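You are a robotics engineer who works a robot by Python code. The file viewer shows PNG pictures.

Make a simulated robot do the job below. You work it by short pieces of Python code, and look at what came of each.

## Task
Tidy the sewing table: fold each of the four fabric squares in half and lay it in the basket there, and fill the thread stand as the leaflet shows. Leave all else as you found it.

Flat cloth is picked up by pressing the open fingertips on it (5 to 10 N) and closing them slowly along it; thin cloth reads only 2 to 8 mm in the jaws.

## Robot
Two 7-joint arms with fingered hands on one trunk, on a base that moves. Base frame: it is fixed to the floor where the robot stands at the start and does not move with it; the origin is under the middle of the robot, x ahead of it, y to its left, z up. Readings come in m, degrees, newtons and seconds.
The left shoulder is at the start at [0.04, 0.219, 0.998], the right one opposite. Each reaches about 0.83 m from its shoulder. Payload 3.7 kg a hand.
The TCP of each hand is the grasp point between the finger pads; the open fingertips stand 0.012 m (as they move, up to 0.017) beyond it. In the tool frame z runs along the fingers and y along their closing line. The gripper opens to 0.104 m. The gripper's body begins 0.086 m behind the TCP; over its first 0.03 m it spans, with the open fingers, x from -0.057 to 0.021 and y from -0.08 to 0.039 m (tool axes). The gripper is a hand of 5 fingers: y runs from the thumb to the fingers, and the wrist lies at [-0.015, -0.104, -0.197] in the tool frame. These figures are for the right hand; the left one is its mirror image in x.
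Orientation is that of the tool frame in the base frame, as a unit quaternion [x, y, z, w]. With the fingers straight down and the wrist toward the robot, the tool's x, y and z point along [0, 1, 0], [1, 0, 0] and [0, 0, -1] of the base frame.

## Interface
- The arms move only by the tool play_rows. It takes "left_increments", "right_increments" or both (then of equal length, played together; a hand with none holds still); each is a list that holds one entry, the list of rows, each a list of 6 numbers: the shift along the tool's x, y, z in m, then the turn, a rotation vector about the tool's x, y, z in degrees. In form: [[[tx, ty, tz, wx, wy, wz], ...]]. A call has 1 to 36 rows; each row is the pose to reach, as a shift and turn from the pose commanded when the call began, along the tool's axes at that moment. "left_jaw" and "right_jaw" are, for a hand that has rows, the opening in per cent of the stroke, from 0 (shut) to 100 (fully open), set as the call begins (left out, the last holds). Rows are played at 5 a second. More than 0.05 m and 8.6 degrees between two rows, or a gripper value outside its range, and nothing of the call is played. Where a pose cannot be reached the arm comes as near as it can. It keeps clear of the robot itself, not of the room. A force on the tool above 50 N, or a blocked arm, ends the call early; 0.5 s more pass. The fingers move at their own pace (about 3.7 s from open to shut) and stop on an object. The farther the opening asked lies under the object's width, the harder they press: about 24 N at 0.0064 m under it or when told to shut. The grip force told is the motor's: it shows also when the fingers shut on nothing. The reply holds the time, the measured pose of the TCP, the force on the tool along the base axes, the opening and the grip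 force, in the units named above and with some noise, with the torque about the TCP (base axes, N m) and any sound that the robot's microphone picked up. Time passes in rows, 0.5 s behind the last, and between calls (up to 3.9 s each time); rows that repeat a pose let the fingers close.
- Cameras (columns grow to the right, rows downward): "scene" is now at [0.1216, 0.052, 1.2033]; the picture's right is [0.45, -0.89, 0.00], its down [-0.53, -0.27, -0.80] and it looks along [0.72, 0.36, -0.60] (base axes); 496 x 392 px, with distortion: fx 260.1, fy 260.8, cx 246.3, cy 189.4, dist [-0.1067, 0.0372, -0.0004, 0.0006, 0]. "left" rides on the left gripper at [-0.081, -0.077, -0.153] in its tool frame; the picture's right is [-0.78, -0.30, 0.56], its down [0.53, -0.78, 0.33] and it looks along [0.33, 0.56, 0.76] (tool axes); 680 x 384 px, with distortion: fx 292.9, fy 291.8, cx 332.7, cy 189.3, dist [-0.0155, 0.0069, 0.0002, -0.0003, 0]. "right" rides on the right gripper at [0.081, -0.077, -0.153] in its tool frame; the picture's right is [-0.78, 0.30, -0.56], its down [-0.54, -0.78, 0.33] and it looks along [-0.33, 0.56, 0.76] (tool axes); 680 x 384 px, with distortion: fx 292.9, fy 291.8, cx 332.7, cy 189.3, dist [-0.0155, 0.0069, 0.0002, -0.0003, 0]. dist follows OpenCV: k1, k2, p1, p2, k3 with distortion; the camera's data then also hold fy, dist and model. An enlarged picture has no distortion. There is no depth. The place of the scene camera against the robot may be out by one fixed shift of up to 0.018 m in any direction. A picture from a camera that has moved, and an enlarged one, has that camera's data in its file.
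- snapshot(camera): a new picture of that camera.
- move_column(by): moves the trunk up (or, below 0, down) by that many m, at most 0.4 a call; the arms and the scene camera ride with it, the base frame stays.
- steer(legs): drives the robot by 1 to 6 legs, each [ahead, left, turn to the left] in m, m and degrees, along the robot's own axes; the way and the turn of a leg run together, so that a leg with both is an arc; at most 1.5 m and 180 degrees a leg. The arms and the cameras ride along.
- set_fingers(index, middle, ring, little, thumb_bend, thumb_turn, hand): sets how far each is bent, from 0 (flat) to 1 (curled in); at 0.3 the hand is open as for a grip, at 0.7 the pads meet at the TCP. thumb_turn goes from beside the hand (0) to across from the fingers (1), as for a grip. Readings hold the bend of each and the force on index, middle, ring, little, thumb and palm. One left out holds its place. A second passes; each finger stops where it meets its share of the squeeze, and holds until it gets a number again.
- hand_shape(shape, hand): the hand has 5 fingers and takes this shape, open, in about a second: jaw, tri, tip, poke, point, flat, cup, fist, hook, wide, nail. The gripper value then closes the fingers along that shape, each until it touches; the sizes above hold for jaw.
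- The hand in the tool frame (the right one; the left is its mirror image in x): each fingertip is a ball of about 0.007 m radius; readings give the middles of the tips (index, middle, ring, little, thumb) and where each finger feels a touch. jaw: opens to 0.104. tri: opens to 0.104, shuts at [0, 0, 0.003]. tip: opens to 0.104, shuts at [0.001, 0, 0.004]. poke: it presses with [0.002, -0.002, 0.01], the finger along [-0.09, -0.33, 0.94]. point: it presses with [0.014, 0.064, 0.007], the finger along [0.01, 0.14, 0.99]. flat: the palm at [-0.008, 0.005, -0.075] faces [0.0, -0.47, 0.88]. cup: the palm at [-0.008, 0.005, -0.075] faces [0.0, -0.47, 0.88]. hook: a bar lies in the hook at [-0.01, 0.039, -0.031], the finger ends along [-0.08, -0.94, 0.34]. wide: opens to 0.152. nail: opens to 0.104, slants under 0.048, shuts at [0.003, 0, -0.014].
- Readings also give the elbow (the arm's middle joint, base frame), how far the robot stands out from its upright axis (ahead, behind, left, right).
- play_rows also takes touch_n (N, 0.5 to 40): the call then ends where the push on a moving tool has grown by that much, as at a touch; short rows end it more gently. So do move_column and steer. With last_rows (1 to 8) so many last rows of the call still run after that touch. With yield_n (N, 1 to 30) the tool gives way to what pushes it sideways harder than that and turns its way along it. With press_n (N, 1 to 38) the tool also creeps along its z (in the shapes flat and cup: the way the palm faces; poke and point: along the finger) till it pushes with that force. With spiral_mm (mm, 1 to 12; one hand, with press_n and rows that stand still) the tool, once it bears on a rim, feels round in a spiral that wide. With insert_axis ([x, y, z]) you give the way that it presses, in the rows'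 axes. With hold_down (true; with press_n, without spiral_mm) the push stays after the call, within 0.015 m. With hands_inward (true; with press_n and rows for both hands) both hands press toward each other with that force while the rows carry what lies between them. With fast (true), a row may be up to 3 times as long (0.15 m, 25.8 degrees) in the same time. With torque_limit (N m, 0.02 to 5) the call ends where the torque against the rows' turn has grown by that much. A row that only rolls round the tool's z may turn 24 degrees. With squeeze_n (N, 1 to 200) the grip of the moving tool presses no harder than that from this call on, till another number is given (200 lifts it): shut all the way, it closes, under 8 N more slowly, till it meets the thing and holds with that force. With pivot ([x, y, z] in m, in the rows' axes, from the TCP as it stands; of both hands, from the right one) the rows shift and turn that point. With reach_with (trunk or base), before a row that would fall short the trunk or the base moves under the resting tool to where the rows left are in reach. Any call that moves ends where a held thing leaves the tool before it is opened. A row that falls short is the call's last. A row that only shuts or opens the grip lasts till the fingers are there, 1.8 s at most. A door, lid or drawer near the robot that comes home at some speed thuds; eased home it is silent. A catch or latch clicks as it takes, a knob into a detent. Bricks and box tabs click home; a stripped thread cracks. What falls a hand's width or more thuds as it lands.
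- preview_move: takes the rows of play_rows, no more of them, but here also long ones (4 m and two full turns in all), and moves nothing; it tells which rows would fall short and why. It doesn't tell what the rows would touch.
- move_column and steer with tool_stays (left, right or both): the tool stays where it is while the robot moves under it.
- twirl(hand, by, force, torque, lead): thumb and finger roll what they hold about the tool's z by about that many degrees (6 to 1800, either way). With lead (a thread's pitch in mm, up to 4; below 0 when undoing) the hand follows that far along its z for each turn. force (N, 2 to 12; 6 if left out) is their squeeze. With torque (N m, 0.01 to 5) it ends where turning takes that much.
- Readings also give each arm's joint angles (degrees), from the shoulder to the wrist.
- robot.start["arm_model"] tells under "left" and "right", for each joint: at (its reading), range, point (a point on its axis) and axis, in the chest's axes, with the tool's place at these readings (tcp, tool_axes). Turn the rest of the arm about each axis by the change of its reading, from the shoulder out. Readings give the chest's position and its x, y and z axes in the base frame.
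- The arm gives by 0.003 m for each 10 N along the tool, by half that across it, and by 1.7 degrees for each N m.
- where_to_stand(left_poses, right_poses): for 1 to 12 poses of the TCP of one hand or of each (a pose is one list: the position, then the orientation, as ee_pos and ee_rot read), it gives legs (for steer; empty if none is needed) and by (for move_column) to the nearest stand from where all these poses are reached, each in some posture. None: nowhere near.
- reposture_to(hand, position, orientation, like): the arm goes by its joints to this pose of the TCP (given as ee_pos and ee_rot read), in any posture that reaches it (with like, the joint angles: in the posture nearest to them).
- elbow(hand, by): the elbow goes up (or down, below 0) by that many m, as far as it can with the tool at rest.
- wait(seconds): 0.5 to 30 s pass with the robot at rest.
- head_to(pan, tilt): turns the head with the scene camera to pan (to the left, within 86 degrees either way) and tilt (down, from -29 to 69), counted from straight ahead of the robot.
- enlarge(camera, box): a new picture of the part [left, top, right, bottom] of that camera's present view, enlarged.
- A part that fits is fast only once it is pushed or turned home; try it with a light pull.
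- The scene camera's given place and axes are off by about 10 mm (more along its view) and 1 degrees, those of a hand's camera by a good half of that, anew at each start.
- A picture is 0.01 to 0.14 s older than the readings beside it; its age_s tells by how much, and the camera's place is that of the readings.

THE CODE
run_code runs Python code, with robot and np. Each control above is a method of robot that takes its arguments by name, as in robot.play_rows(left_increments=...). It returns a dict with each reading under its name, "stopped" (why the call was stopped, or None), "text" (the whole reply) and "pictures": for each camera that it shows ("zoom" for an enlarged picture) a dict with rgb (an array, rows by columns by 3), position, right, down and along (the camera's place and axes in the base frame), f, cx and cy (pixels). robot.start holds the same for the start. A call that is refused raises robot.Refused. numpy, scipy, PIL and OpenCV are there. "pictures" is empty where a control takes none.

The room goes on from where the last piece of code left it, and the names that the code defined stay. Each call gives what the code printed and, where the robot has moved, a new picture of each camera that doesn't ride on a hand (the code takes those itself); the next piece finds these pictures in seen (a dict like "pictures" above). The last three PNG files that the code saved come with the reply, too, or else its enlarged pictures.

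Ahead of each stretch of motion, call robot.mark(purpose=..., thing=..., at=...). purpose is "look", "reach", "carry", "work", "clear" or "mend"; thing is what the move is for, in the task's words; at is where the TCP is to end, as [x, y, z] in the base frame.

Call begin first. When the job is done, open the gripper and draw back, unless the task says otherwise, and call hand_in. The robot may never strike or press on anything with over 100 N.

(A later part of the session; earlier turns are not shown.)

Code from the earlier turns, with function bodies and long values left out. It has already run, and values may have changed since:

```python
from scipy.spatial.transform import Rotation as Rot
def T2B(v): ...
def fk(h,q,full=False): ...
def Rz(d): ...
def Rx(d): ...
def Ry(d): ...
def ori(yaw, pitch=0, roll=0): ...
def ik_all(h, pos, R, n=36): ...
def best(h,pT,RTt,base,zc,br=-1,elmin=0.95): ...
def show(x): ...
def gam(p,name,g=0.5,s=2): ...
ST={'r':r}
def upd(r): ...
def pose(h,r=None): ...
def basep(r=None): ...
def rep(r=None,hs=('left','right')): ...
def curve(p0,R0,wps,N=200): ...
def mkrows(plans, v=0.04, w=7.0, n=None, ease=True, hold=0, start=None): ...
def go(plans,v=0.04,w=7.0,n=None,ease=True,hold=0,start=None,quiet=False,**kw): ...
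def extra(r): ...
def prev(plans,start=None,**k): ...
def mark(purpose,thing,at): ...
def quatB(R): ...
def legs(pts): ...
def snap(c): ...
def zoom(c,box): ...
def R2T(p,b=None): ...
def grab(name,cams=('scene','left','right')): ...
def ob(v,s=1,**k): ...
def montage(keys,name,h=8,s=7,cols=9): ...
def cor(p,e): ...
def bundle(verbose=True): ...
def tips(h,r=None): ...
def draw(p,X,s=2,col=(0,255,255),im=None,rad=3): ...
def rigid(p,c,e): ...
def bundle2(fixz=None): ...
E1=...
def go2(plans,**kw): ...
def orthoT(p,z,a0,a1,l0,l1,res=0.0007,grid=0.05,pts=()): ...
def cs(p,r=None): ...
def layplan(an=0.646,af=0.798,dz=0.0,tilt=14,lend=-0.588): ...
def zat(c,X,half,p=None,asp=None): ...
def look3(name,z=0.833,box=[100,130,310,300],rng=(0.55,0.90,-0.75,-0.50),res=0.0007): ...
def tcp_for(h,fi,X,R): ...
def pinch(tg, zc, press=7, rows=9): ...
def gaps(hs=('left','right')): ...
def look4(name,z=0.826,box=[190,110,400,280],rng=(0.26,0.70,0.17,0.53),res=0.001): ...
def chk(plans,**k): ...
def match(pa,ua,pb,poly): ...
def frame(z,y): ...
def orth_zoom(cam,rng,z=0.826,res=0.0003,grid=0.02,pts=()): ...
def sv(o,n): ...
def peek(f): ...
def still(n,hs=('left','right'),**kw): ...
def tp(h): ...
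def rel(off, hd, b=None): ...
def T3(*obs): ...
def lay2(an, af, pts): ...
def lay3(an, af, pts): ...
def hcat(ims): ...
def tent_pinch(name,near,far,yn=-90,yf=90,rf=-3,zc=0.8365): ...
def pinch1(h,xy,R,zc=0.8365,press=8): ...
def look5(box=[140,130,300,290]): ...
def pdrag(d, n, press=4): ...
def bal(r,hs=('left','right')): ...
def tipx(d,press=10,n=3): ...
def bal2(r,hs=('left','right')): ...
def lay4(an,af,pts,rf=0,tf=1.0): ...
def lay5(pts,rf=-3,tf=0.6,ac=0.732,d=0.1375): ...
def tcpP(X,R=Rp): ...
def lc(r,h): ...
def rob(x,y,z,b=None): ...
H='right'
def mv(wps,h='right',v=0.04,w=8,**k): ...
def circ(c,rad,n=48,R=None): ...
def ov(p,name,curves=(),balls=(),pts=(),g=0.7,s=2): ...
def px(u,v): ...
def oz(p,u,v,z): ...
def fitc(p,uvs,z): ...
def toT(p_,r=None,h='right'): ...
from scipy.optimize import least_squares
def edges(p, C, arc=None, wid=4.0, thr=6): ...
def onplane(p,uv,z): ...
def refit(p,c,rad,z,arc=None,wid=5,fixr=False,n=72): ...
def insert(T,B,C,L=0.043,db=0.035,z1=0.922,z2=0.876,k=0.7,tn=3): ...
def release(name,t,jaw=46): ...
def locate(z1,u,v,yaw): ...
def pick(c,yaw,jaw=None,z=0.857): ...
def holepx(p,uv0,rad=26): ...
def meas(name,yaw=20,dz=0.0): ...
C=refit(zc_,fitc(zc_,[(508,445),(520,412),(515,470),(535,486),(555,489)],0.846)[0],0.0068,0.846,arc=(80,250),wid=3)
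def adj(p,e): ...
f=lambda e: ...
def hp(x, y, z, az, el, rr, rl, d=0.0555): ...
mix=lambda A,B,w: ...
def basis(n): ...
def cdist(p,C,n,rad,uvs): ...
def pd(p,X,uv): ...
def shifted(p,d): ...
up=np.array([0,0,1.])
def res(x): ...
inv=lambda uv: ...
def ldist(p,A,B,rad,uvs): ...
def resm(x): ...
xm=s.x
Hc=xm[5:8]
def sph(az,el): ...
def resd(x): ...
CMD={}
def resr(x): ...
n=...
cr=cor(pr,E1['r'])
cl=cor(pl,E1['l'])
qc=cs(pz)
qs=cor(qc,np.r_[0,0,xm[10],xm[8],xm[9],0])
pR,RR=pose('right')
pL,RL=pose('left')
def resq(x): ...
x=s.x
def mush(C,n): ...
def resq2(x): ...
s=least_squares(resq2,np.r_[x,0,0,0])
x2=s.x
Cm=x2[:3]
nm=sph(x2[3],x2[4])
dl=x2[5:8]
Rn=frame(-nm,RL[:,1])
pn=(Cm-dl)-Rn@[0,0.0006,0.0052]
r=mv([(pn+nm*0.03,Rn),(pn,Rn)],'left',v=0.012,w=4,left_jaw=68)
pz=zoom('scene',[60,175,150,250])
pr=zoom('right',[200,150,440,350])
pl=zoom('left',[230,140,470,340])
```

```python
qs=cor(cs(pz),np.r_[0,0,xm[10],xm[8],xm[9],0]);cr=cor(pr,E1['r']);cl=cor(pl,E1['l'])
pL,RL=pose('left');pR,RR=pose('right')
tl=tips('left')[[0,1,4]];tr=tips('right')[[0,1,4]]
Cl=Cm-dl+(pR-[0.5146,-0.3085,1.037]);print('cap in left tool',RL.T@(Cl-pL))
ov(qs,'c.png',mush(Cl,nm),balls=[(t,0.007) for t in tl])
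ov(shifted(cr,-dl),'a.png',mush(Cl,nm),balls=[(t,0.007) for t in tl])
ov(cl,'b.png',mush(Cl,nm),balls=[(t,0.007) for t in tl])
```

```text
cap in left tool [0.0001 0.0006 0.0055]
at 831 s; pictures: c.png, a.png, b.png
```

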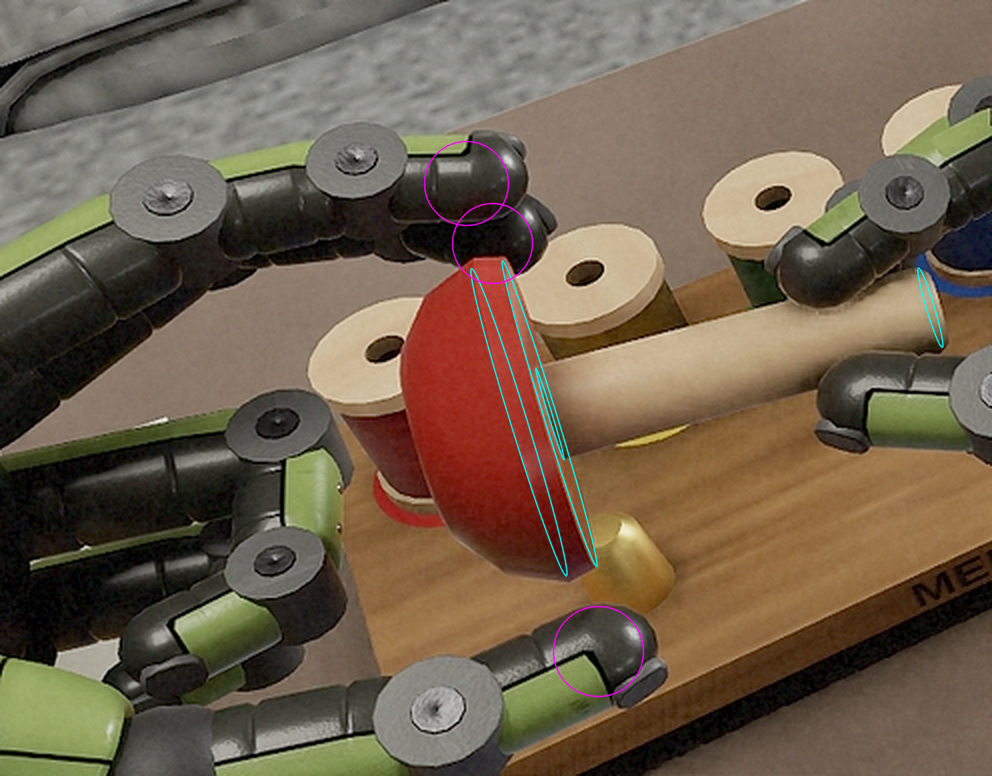

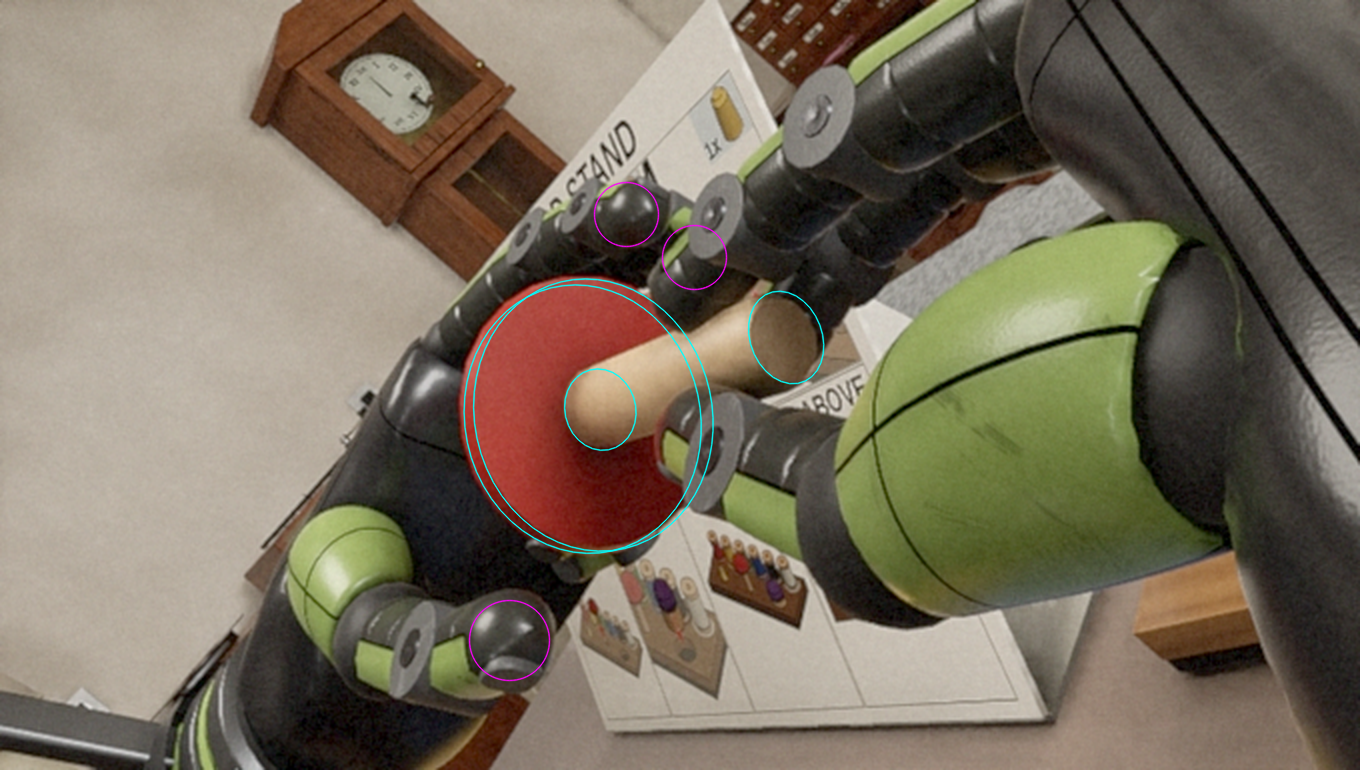

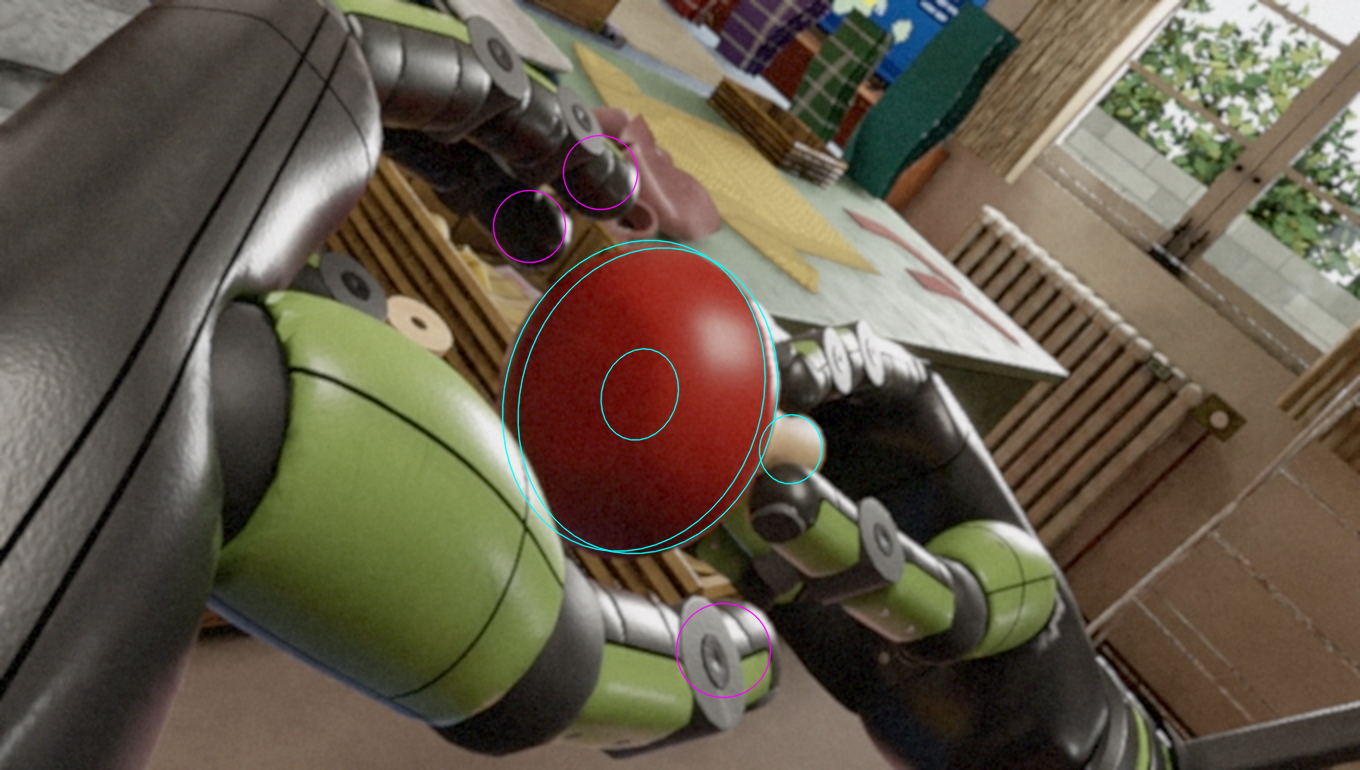

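```python
Rn2=Rn@Rx(-1.5);pn2=pn+nm*0.002
r=mv([(pn2,Rn2)],'left',n=1,hold=7,left_jaw=0,squeeze_n=16)
rep(hs=('right',));print(np.array(r['left_fingertips']))
pz=zoom('scene',[60,175,150,250]);gam(pz,'c.png',0.7)
pr=zoom('right',[200,150,440,350]);gam(pr,'a.png',0.7)
```

```text
t 833.0 stopped None base [ 0.0596 -0.2332 -6.    ] chest 1.2025
  left [ 0.5189 -0.2541  1.0463] zax [-0.047 -0.991 -0.122] yaw -68.6 F [ 0.1 -1.2  0. ] w 0.0452 ff [7.7, 7.9, 0.0, 0.1, 15.0, 0.0] q [  9  22 -16 116  77 -33  30]
   > left joints allow a turn about the tool's z of: [0.0, -190.0]
t 833.0 stopped None base [ 0.0596 -0.2332 -6.    ] chest 1.2025
  right [ 0.5145 -0.3087  1.0368] zax [0.105 0.985 0.14 ] yaw 111.9 F [ 0.4  2.7 -1.1] w 0.0044 ff [8.4, 5.0, 0.0, 0.0, 11.6, 0.0] q [  5  12 -11 106 105 -37   3]
[[-0.0087  0.029   0.0037]
 [ 0.0079  0.0292  0.004 ]
 [ 0.0256 -0.0073 -0.0611]
 [ 0.0359 -0.0066 -0.0669]
 [-0.0008 -0.0319  0.0031]]
at 833 s; pictures: scene, c.png, a.png
```

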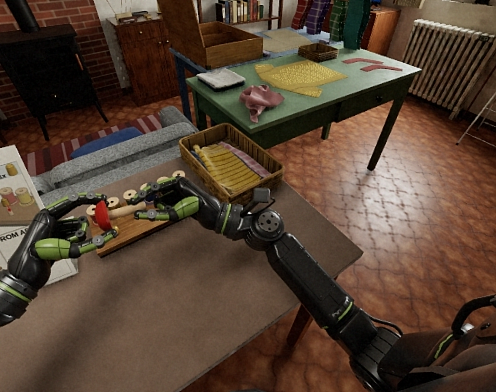

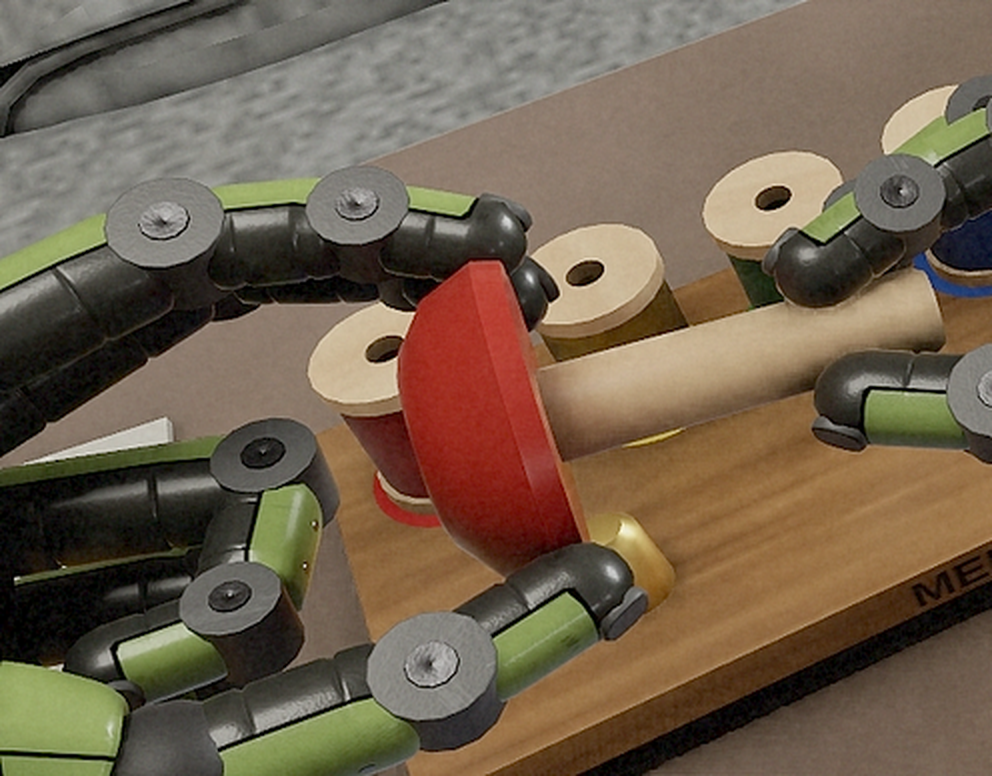

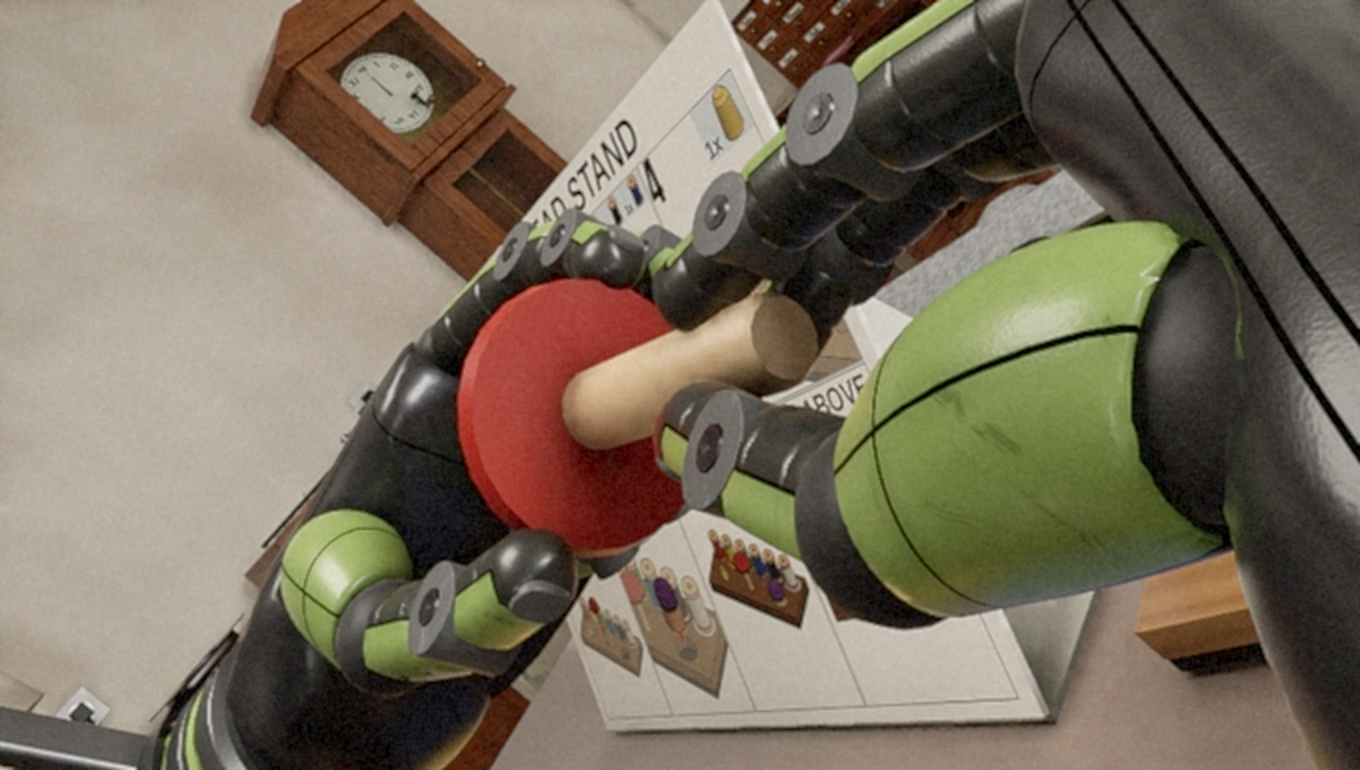

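```python
pR,RR=CMD.get('right') or pose('right')
PC=np.array([0.470,-0.560])
RP=ori(50);RV=ori(-40)
planR=[(pR-RR[:,2]*0.04,RR),(np.array([0.475,-0.47,1.0]),mix(RR,RP,0.6)),(np.array([*PC,0.925]),RP)]
pLc,RLc=CMD.get('left') or pose('left')
planL=[(pLc,RLc),(np.array([0.60,-0.28,1.02]),mix(RLc,RV,0.6)),(np.array([Hc[0],Hc[1],0.94]),RV)]
for P in({'right':planR},{'left':planL[1:]}):
    try: chk(P,v=0.03,w=6);print('ok')
    except Exception as e: print(e)
```

```text
ok
ok
at 833 s; pictures: scene
```

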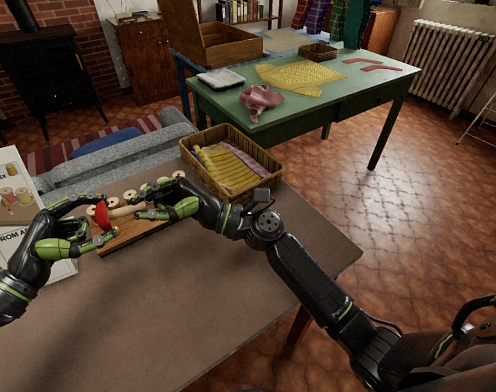

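```python
mark('clear','darning mushroom',planR[0][0])
r=still(3,('right',),right_jaw=62);rep(r)
assert r['left_finger forces'][4]>8
mark('carry','darning mushroom',planL[-1][0])
r=go2({'right':planR,'left':planL},v=0.025,w=5.5)
print(np.array(r['left_fingertips']))
zl=zoom('left',[310,170,480,320]);zs=zoom('scene',[115,175,185,240]);pr=snap('right')
gam(zl,'a.png',0.7);gam(zs,'b.png',0.7);gam(pr,'c.png',0.7)
```

```text
t 834.7 stopped None base [ 0.0596 -0.2332 -6.    ] chest 1.2025
  left [ 0.5188 -0.2538  1.0463] zax [-0.047 -0.991 -0.122] yaw -68.6 F [-0.2 -0.1  0. ] w 0.0448 ff [8.0, 7.8, 0.0, 0.0, 15.7, 0.0] q [  9  22 -16 116  77 -33  30]
  right [ 0.5146 -0.3091  1.0367] zax [0.104 0.984 0.141] yaw 112.2 F [ 0.7  1.7 -1. ] w 0.0648 ff [0.0, 0.1, 0.0, 0.1, 0.1, 0.1] q [  5  12 -11 106 105 -37   3]
t 840.4 stopped None base [ 0.0596 -0.2332 -6.    ] chest 1.2027
  right [ 0.4696 -0.5601  0.9241] zax [-0.001  0.01  -1.   ] yaw 49.7 F [-0.2  0.7  0. ] w 0.0648 ff [0.0, 0.1, 0.0, 0.1, 0.0, 0.0] q [ 24  55 -17 106  81 -76 -31]
  left [ 0.6614 -0.3351  0.9396] zax [ 0.     0.002 -1.   ] yaw -40.0 F [ 0.6 -0.4  0.1] w 0.0448 ff [7.8, 8.3, 0.0, 0.1, 15.6, 0.1] q [ 63   6 -55  68  43 -70  15]
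   > left joints allow a turn about the tool's z of: [50.0, -90.0]
   > right joints allow a turn about the tool's z of: [100.0, -160.0]
[[-0.0087  0.029   0.0037]
 [ 0.0079  0.0292  0.004 ]
 [ 0.0248 -0.0037 -0.0658]
 [ 0.0365 -0.0047 -0.0708]
 [ 0.     -0.0323  0.0031]]
at 840 s; pictures: scene, a.png, b.png, c.png
```

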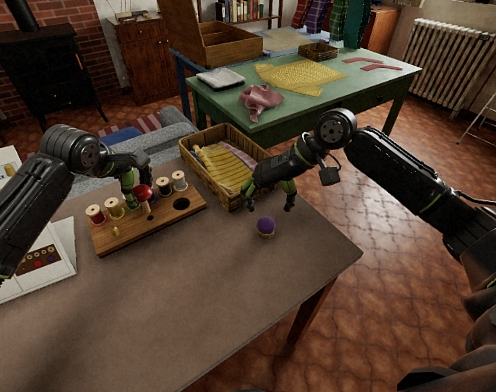

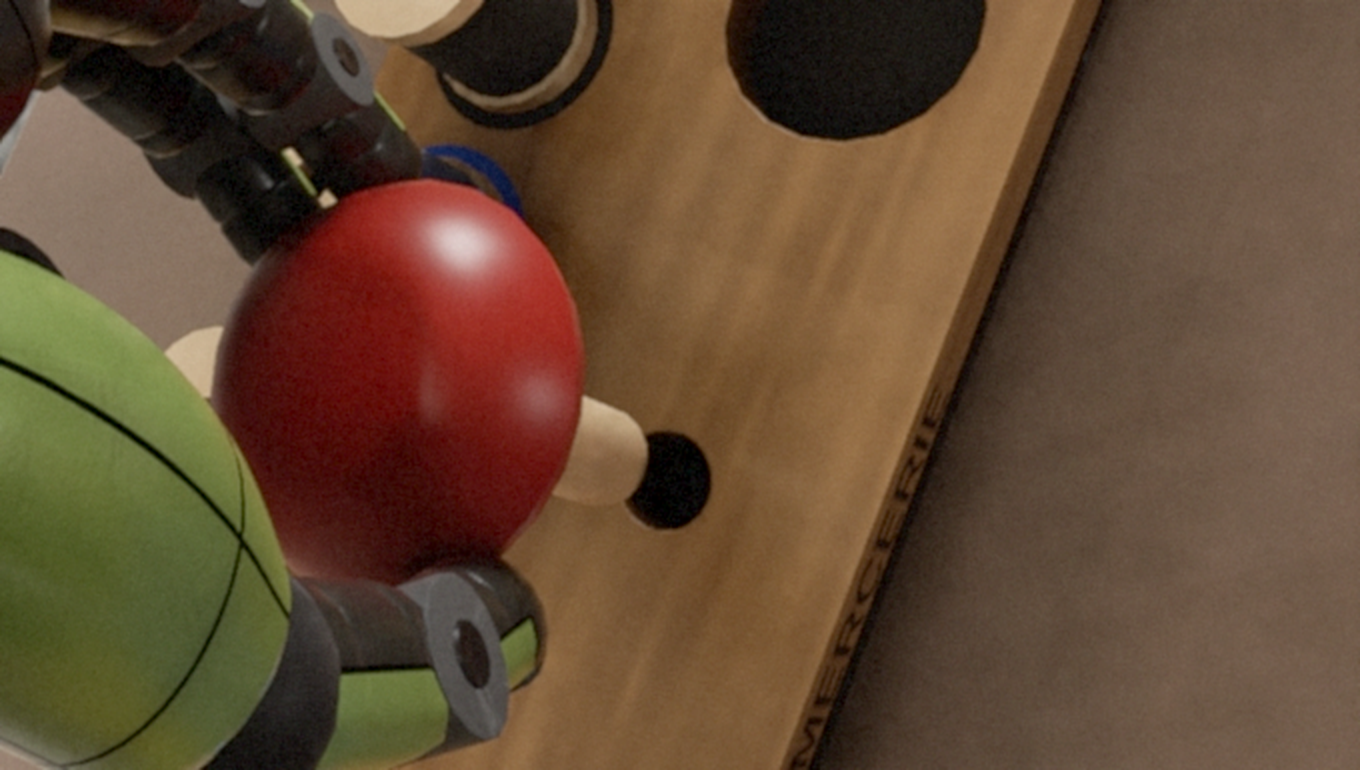

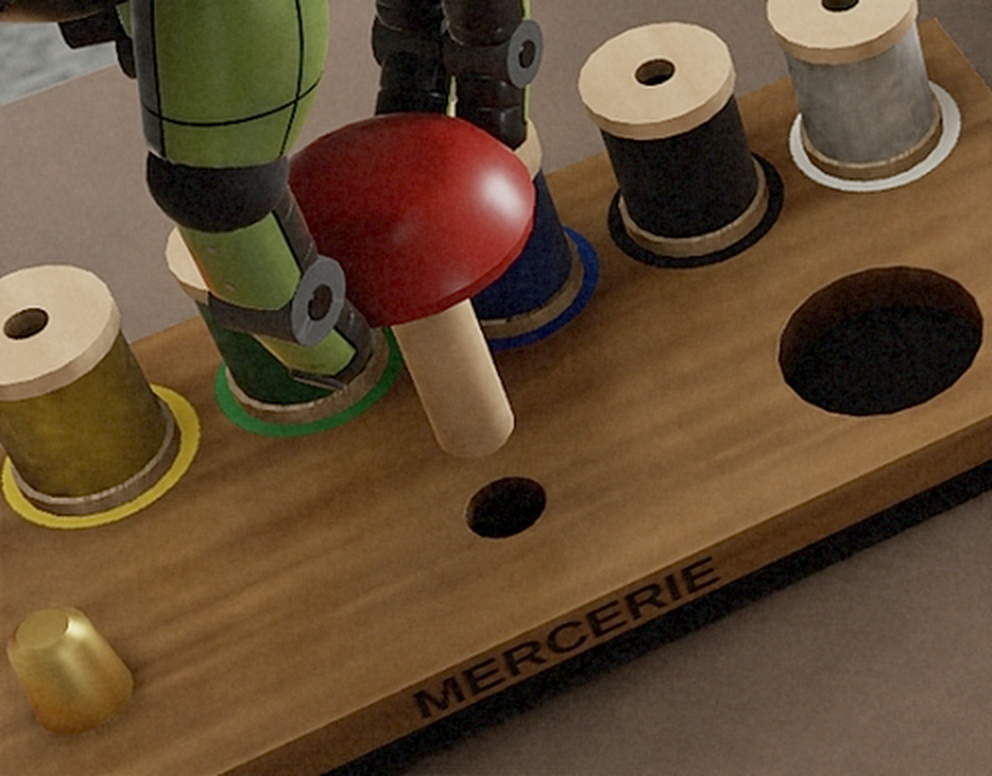

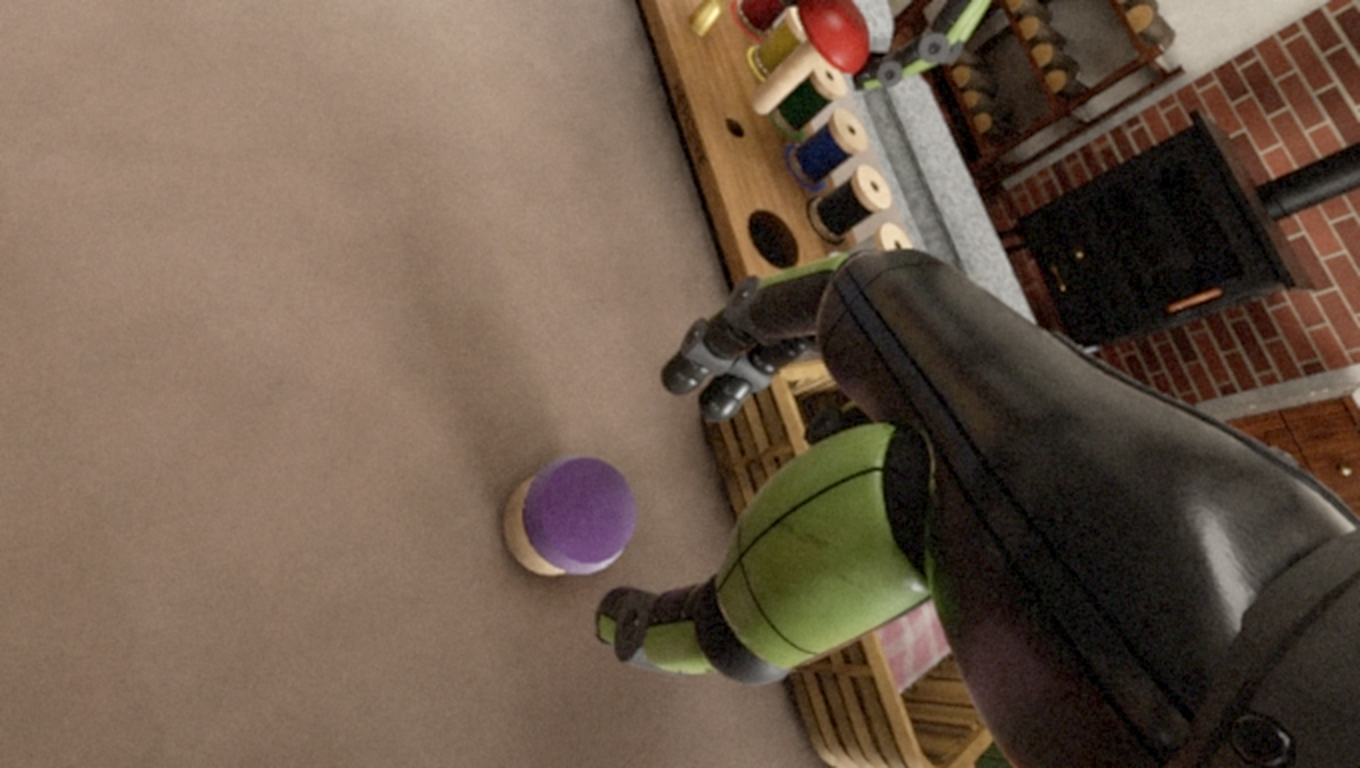

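```python
zr=zoom('right',[345,0,445,80]);gam(zr,'a.png',0.7)
zl2=zoom('left',[350,225,450,290]);gam(zl2,'b.png',0.7)
zs2=zoom('scene',[125,182,170,222]);gam(zs2,'c.png',0.7)
```

```text
at 840 s; pictures: a.png, b.png, c.png
```

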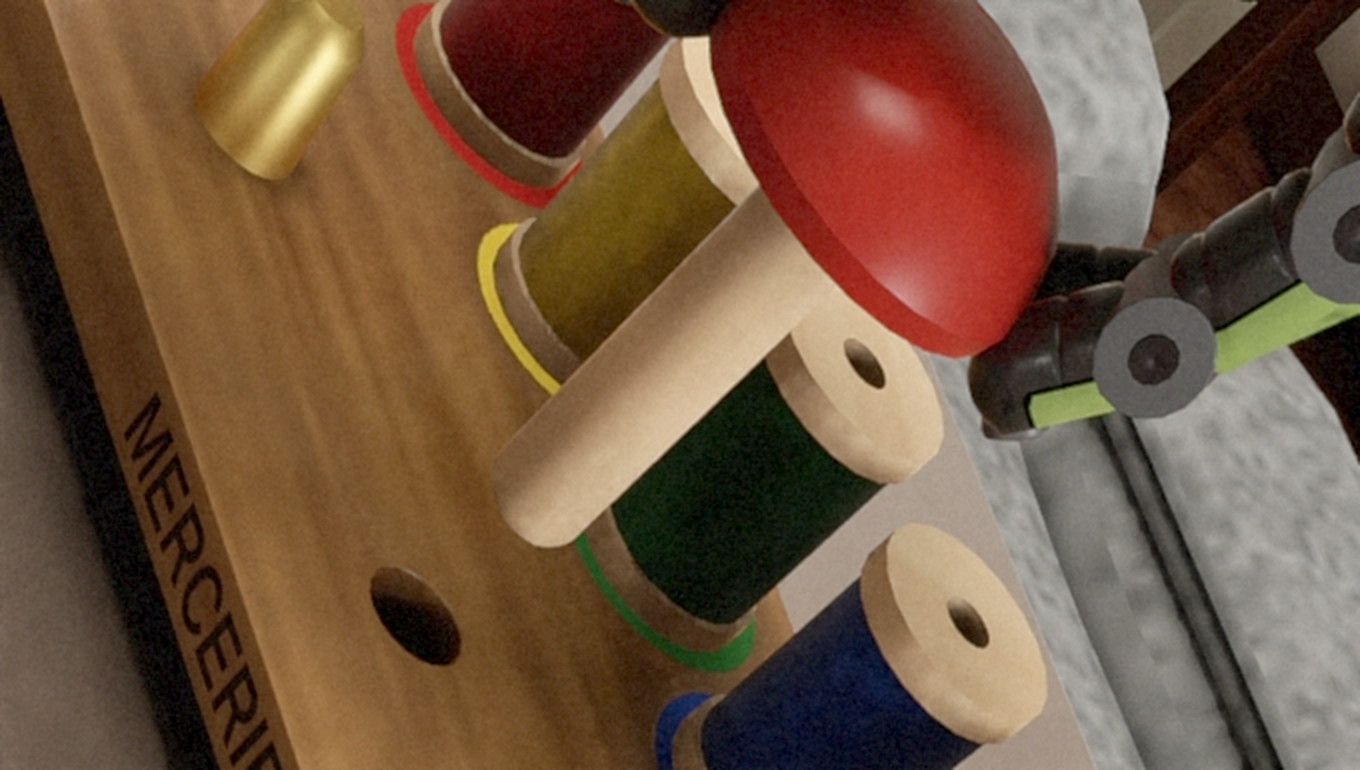

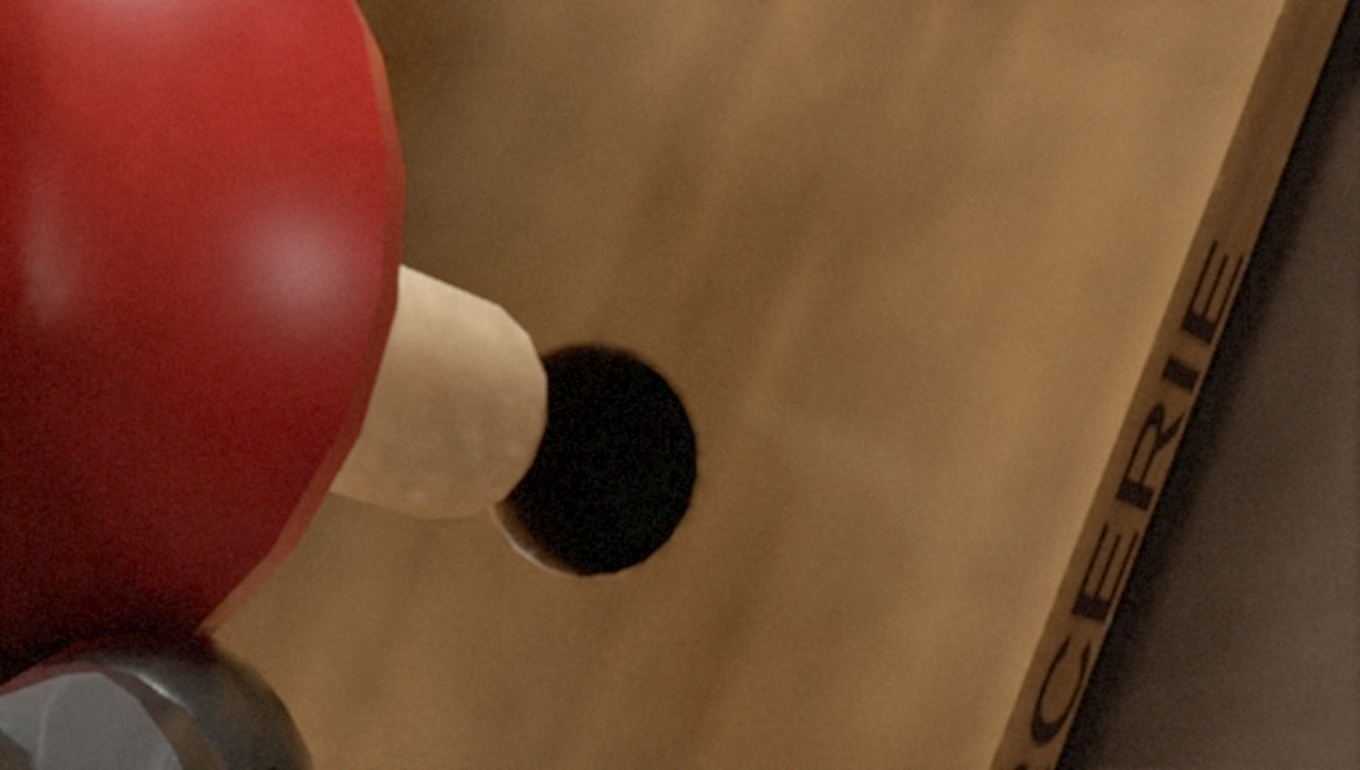

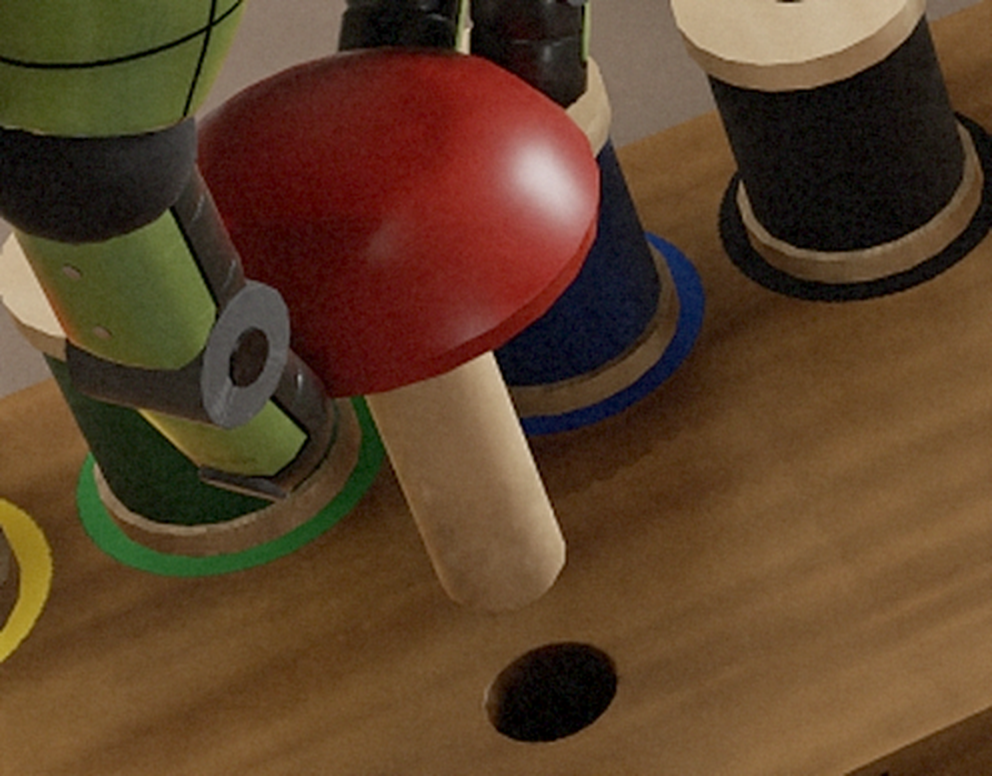

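```python
cr=cor(zr,E1['r']);cl=cor(zl2,E1['l']);qc=cs(zs2);pL,RL=pose('left')
D=dict(
 r=dict(h=[(371,590),(378,570),(395,567),(425,582),(450,612),(461,642),(455,660),(440,664),(410,650),(383,620)],e=[(494,490),(503,515),(520,536),(545,548)],s=[(540,409),(640,303),(740,203),(600,515),(700,417),(770,352)],c=[(712,70),(730,130),(762,188),(800,242),(850,295),(900,336),(950,357)]),
 l=dict(h=[(560,349),(600,344),(640,358),(675,392),(697,455),(686,510),(655,552),(600,576),(555,572),(515,548),(494,510)],e=[(530,337),(546,380),(545,425),(525,475),(495,504)],s=[(402,266),(480,298),(335,493),(400,513)],c=[(385,65),(404,160),(398,270),(360,430),(300,540),(220,622)]),
 s=dict(h=[(485,700),(495,675),(525,651),(570,641),(605,652),(618,680),(605,712),(575,735),(535,743),(500,732)],e=[(560,570),(545,595),(515,609),(485,612)],s=[(368,398),(440,580),(493,354),(560,530)],c=[(598,230),(580,275),(545,315),(490,351),(430,379),(370,395)]))
def cams(x): return dict(l=cl,s=cor(qc,np.r_[0,0,x[10],x[8],x[9],0]),r=cor(cr,np.r_[0,0,x[17],x[15],x[16],0]))
def res3(x):
    C=x[:3];n=np.array([x[3],x[4],1]);n/=np.linalg.norm(n);H=x[5:8];rs,re,rh,Ls=x[11:15];E_=C-n*Ls;o=[]
    for k,c in cams(x).items():
        d=D[k];w=0.6 if k=='l' else 1
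        if d.get('h'):o.append(w*cdist(c,H,up,rh,d['h']))
        if d.get('e'):o.append(w*cdist(c,E_,n,re,d['e']))
        if d.get('s'):o.append(w*ldist(c,C,E_,rs,d['s']))
        if d.get('c'):o.append(0.6*w*cdist(c,C,n,0.026,d['c']))
    o+=[[(H[2]-0.847)/0.002,((RL.T@(C-pL))[2]-0.0055)/0.0015,(Ls-0.060)/0.0007,x[10]/0.008,x[17]/0.005,(rs-0.0078)/0.0003,(re-0.007)/0.0004],x[8:10]/0.02,x[15:17]/0.02]
    return np.concatenate(o)
x0=np.r_[pL-[0,0,0.0055],0,0,xm[5:15],0,0,0]
s=least_squares(res3,x0,x_scale=0.001);x3=s.x;print(x3.round(4),s.fun.round(1))
def mrep(x):
    C=x[:3];n=np.array([x[3],x[4],1]);n/=np.linalg.norm(n);E_=C-n*x[14];print('tilt',np.degrees(x[3:5]).round(2),'end-hole mm',((E_-x[5:8])*1e3).round(2),'cap in tool',(RL.T@(C-pL)).round(4));return C,n,E_,x[5:8]
C,n,E_,H=mrep(x3)
for (k,c),f in zip(cams(x3).items(),'abc'): ov(c,f+'.png',[circ(C,0.026,60,basis(n)),circ(E_,x3[12],30,basis(n)),circ(H,x3[13],30),np.array([T2B(C),T2B(E_)])])
```

```text
Traceback (most recent call last):
  File "code251", line 18, in <module>
    s=least_squares(res3,x0,x_scale=0.001);x3=s.x;print(x3.round(4),s.fun.round(1))
  File "code251", line 11, in res3
    if d.get('h'):o.append(w*cdist(c,H,up,rh,d['h']))
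                             ~~~~~^^^^^^^^^^^^^^^^^^
  File "code221", line 7, in cdist
    uv=proj(p,circ(C,rad,241,basis(n)));out=[]
  File "code3", line 13, in proj
    uv,_=cv2.projectPoints(c.reshape(-1,1,3),np.zeros(3),np.zeros(3),K(p),D(p)); return uv.reshape(-1,2)
                                                                          ~^^^
TypeError: 'dict' object is not callable
at 840 s; pictures: none, as the robot has not moved
```

```python
DD=D
def D(p): return np.array(p['dist'],float) if p.get('dist') is not None else np.zeros(5)
def res3(x):
    C=x[:3];n=np.array([x[3],x[4],1]);n/=np.linalg.norm(n);H=x[5:8];rs,re,rh,Ls=x[11:15];E_=C-n*Ls;o=[]
    for k,c in cams(x).items():
        d=DD[k];w=0.6 if k=='l' else 1
        if d.get('h'):o.append(w*cdist(c,H,up,rh,d['h']))
        if d.get('e'):o.append(w*cdist(c,E_,n,re,d['e']))
        if d.get('s'):o.append(w*ldist(c,C,E_,rs,d['s']))
        if d.get('c'):o.append(0.6*w*cdist(c,C,n,0.026,d['c']))
    o+=[[(H[2]-0.847)/0.002,((RL.T@(C-pL))[2]-0.0055)/0.0015,(Ls-0.060)/0.0007,x[10]/0.008,x[17]/0.005,(rs-0.0078)/0.0003,(re-0.007)/0.0004],x[8:10]/0.02,x[15:17]/0.02]
    return np.concatenate(o)
s=least_squares(res3,x0,x_scale=0.001);x3=s.x;print(x3.round(4),s.fun.round(1))
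def mrep(x):
    C=x[:3];n=np.array([x[3],x[4],1]);n/=np.linalg.norm(n);E_=C-n*x[14];print('tilt',np.degrees(x[3:5]).round(2),'end-hole mm',((E_-x[5:8])*1e3).round(2),'cap in tool',(RL.T@(C-pL)).round(4));return C,n,E_,x[5:8]
C,n,E_,H=mrep(x3)
for (k,c),f in zip(cams(x3).items(),'abc'): ov(c,f+'.png',[circ(C,0.026,60,basis(n)),circ(E_,x3[12],30,basis(n)),circ(H,x3[13],30),np.array([T2B(C),T2B(E_)])])
```

```text
[ 0.661  -0.3352  0.9326  0.0087 -0.0135  0.6605 -0.334   0.8485  0.0088  0.0002  0.0026  0.0078  0.0073  0.0085  0.0599 -0.0048 -0.0032 -0.0024] [ 0.2  0.5  0.2 -0.1  0.1 -0.4 -0.7 -0.9 -0.4  0.2 -0.8  1.2  0.4 -0.2  0.1  0.5 -1.3 -0.5  0.2 -0.1 -1.1 -0.4 -0.8  0.5  1.1  0.6  0.7  0.9  0.7  0.2  0.
 -0.   0.8  1.4  1.   0.5 -1.3  0.3 -0.4 -0.7 -1.  -0.1  0.3  0.5  0.2  0.7  0.6 -0.4 -0.2 -0.1  0.3  0.3 -0.4 -0.6 -0.8 -0.2 -0.4 -0.9 -1.2 -0.8 -1.2  0.4
  1.   0.1  0.2  1.  -0.   0.6  0.2  1.  -0.3  0.2 -0.1 -0.1 -0.3  0.3  0.5  0.7  1.  -0.2  0.3 -0.5 -0.1  0.7  0.4  0.  -0.2 -0.2]
tilt [ 0.5  -0.77] end-hole mm [-0.03 -0.41 24.25] cap in tool [-0.0004 -0.0003  0.007 ]
at 840 s; pictures: a.png, b.png, c.png
```

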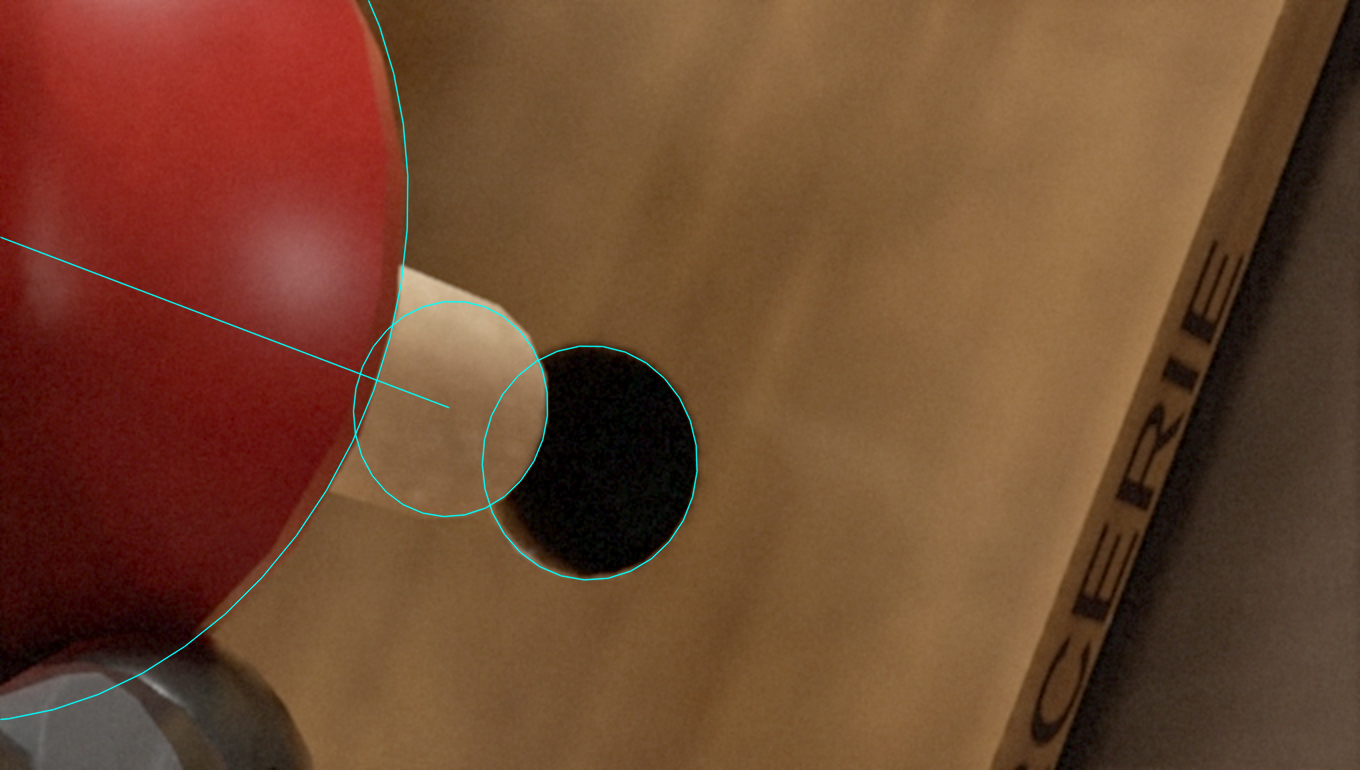

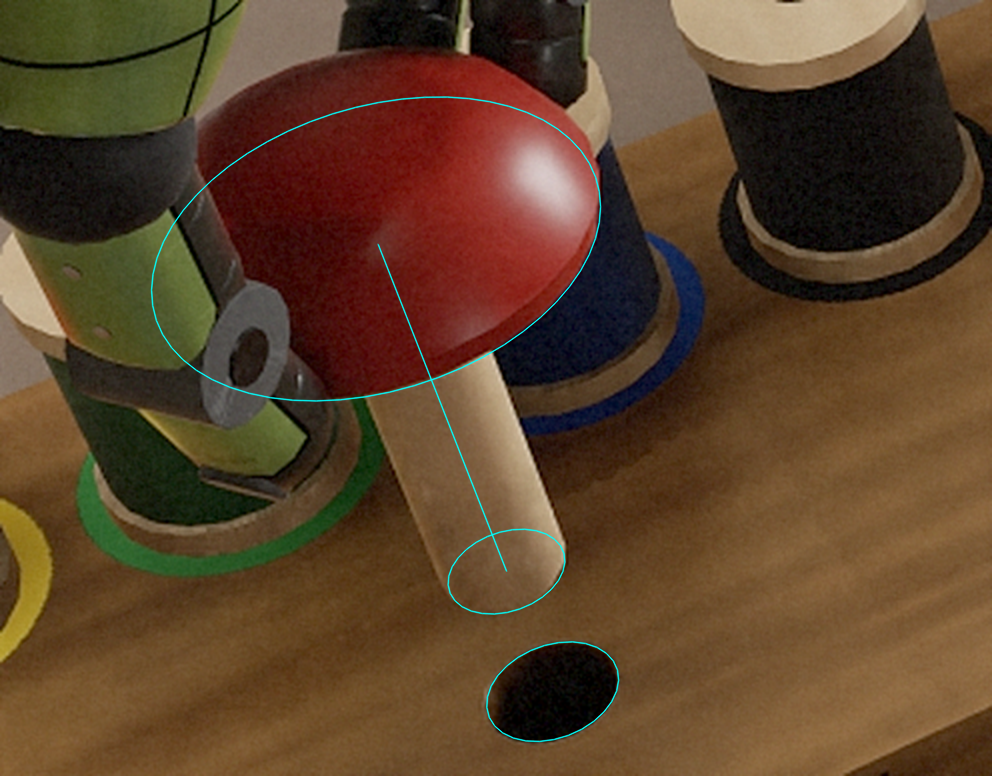

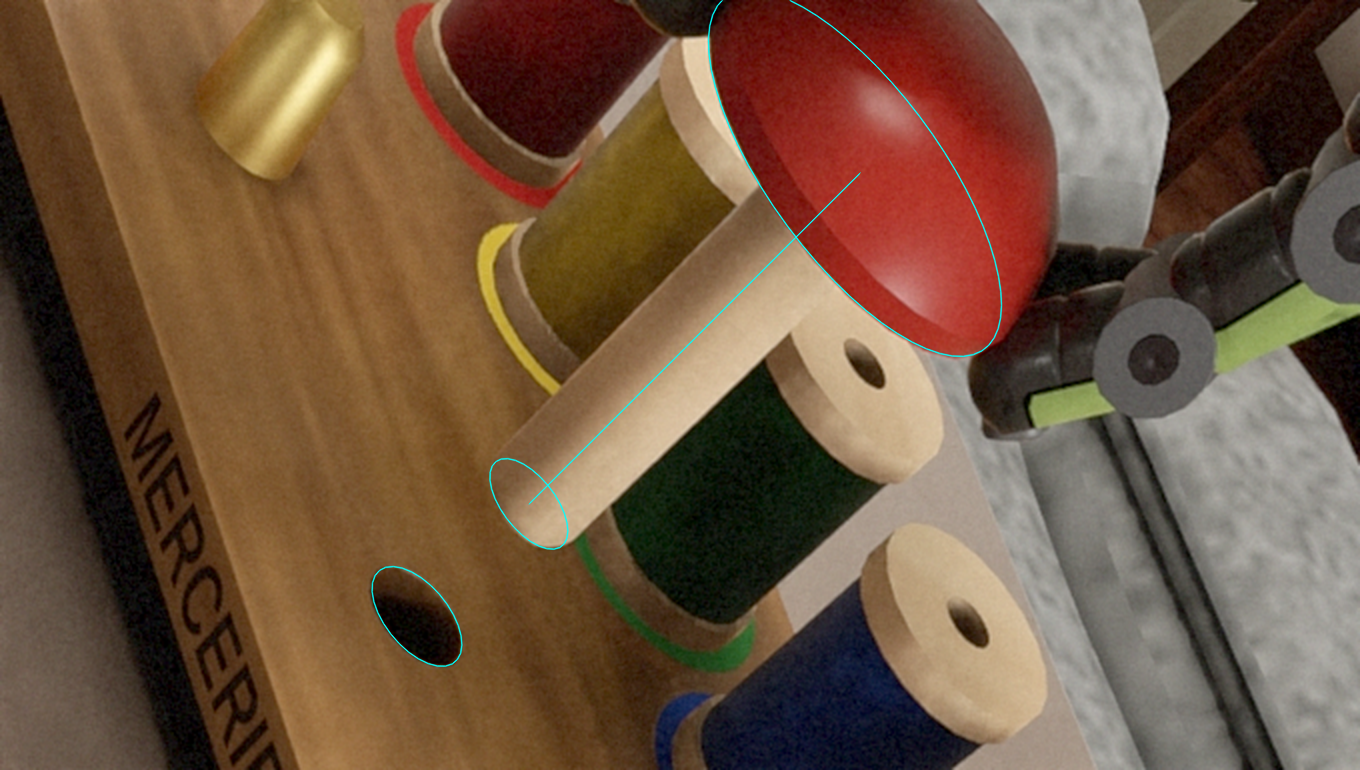

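```python
et=RL.T@(E_-pL);nt=RL.T@n
dR=Rot.from_rotvec(np.cross(n,[0,0,1])).as_matrix();Rc=dR@CMD['left'][1]
tg=H+[0,0,0.003]-(dR@RL)@et;print(tg,CMD['left'][0],pL)
mark('carry','darning mushroom',tg-[0,0,0.019])
r=mv([(tg,Rc)],'left',v=0.005,hold=1)
zr=zoom('right',[345,0,445,80]);zl2=zoom('left',[350,225,450,290]);zs2=zoom('scene',[125,186,170,226])
cr=cor(zr,E1['r']);cl=cor(zl2,E1['l']);qc=cs(zs2);pL,RL=pose('left')
def pred():
    E2=pL+RL@et;n2=RL@nt;return E2+n2*x3[14],n2,E2
C2,n2,E2=pred();print('pred end-hole',(E2-H)*1e3)
for (k,c),f in zip(cams(x3).items(),'abc'): ov(c,f+'.png',[circ(C2,0.026,60,basis(n2)),circ(E2,x3[12],30,basis(n2)),circ(H,x3[13],30)])
```

```text
[ 0.6608 -0.3338  0.9184] [ 0.6615 -0.3345  0.94  ] [ 0.6614 -0.3351  0.9396]
t 842.4 stopped None base [ 0.0596 -0.2332 -6.    ] chest 1.2027
  left [ 0.6606 -0.3344  0.9188] zax [ 0.008 -0.014 -1.   ] yaw -39.9 F [ 0.9 -0.4 -0.3] w 0.0448 ff [7.8, 8.4, 0.0, 0.0, 15.6, 0.0] q [ 61   7 -55  68  41 -67  15]
   > left joints allow a turn about the tool's z of: [50.0, -90.0]
pred end-hole [-0.3429 -0.745   3.4424]
at 842 s; pictures: scene, a.png, b.png, c.png
```

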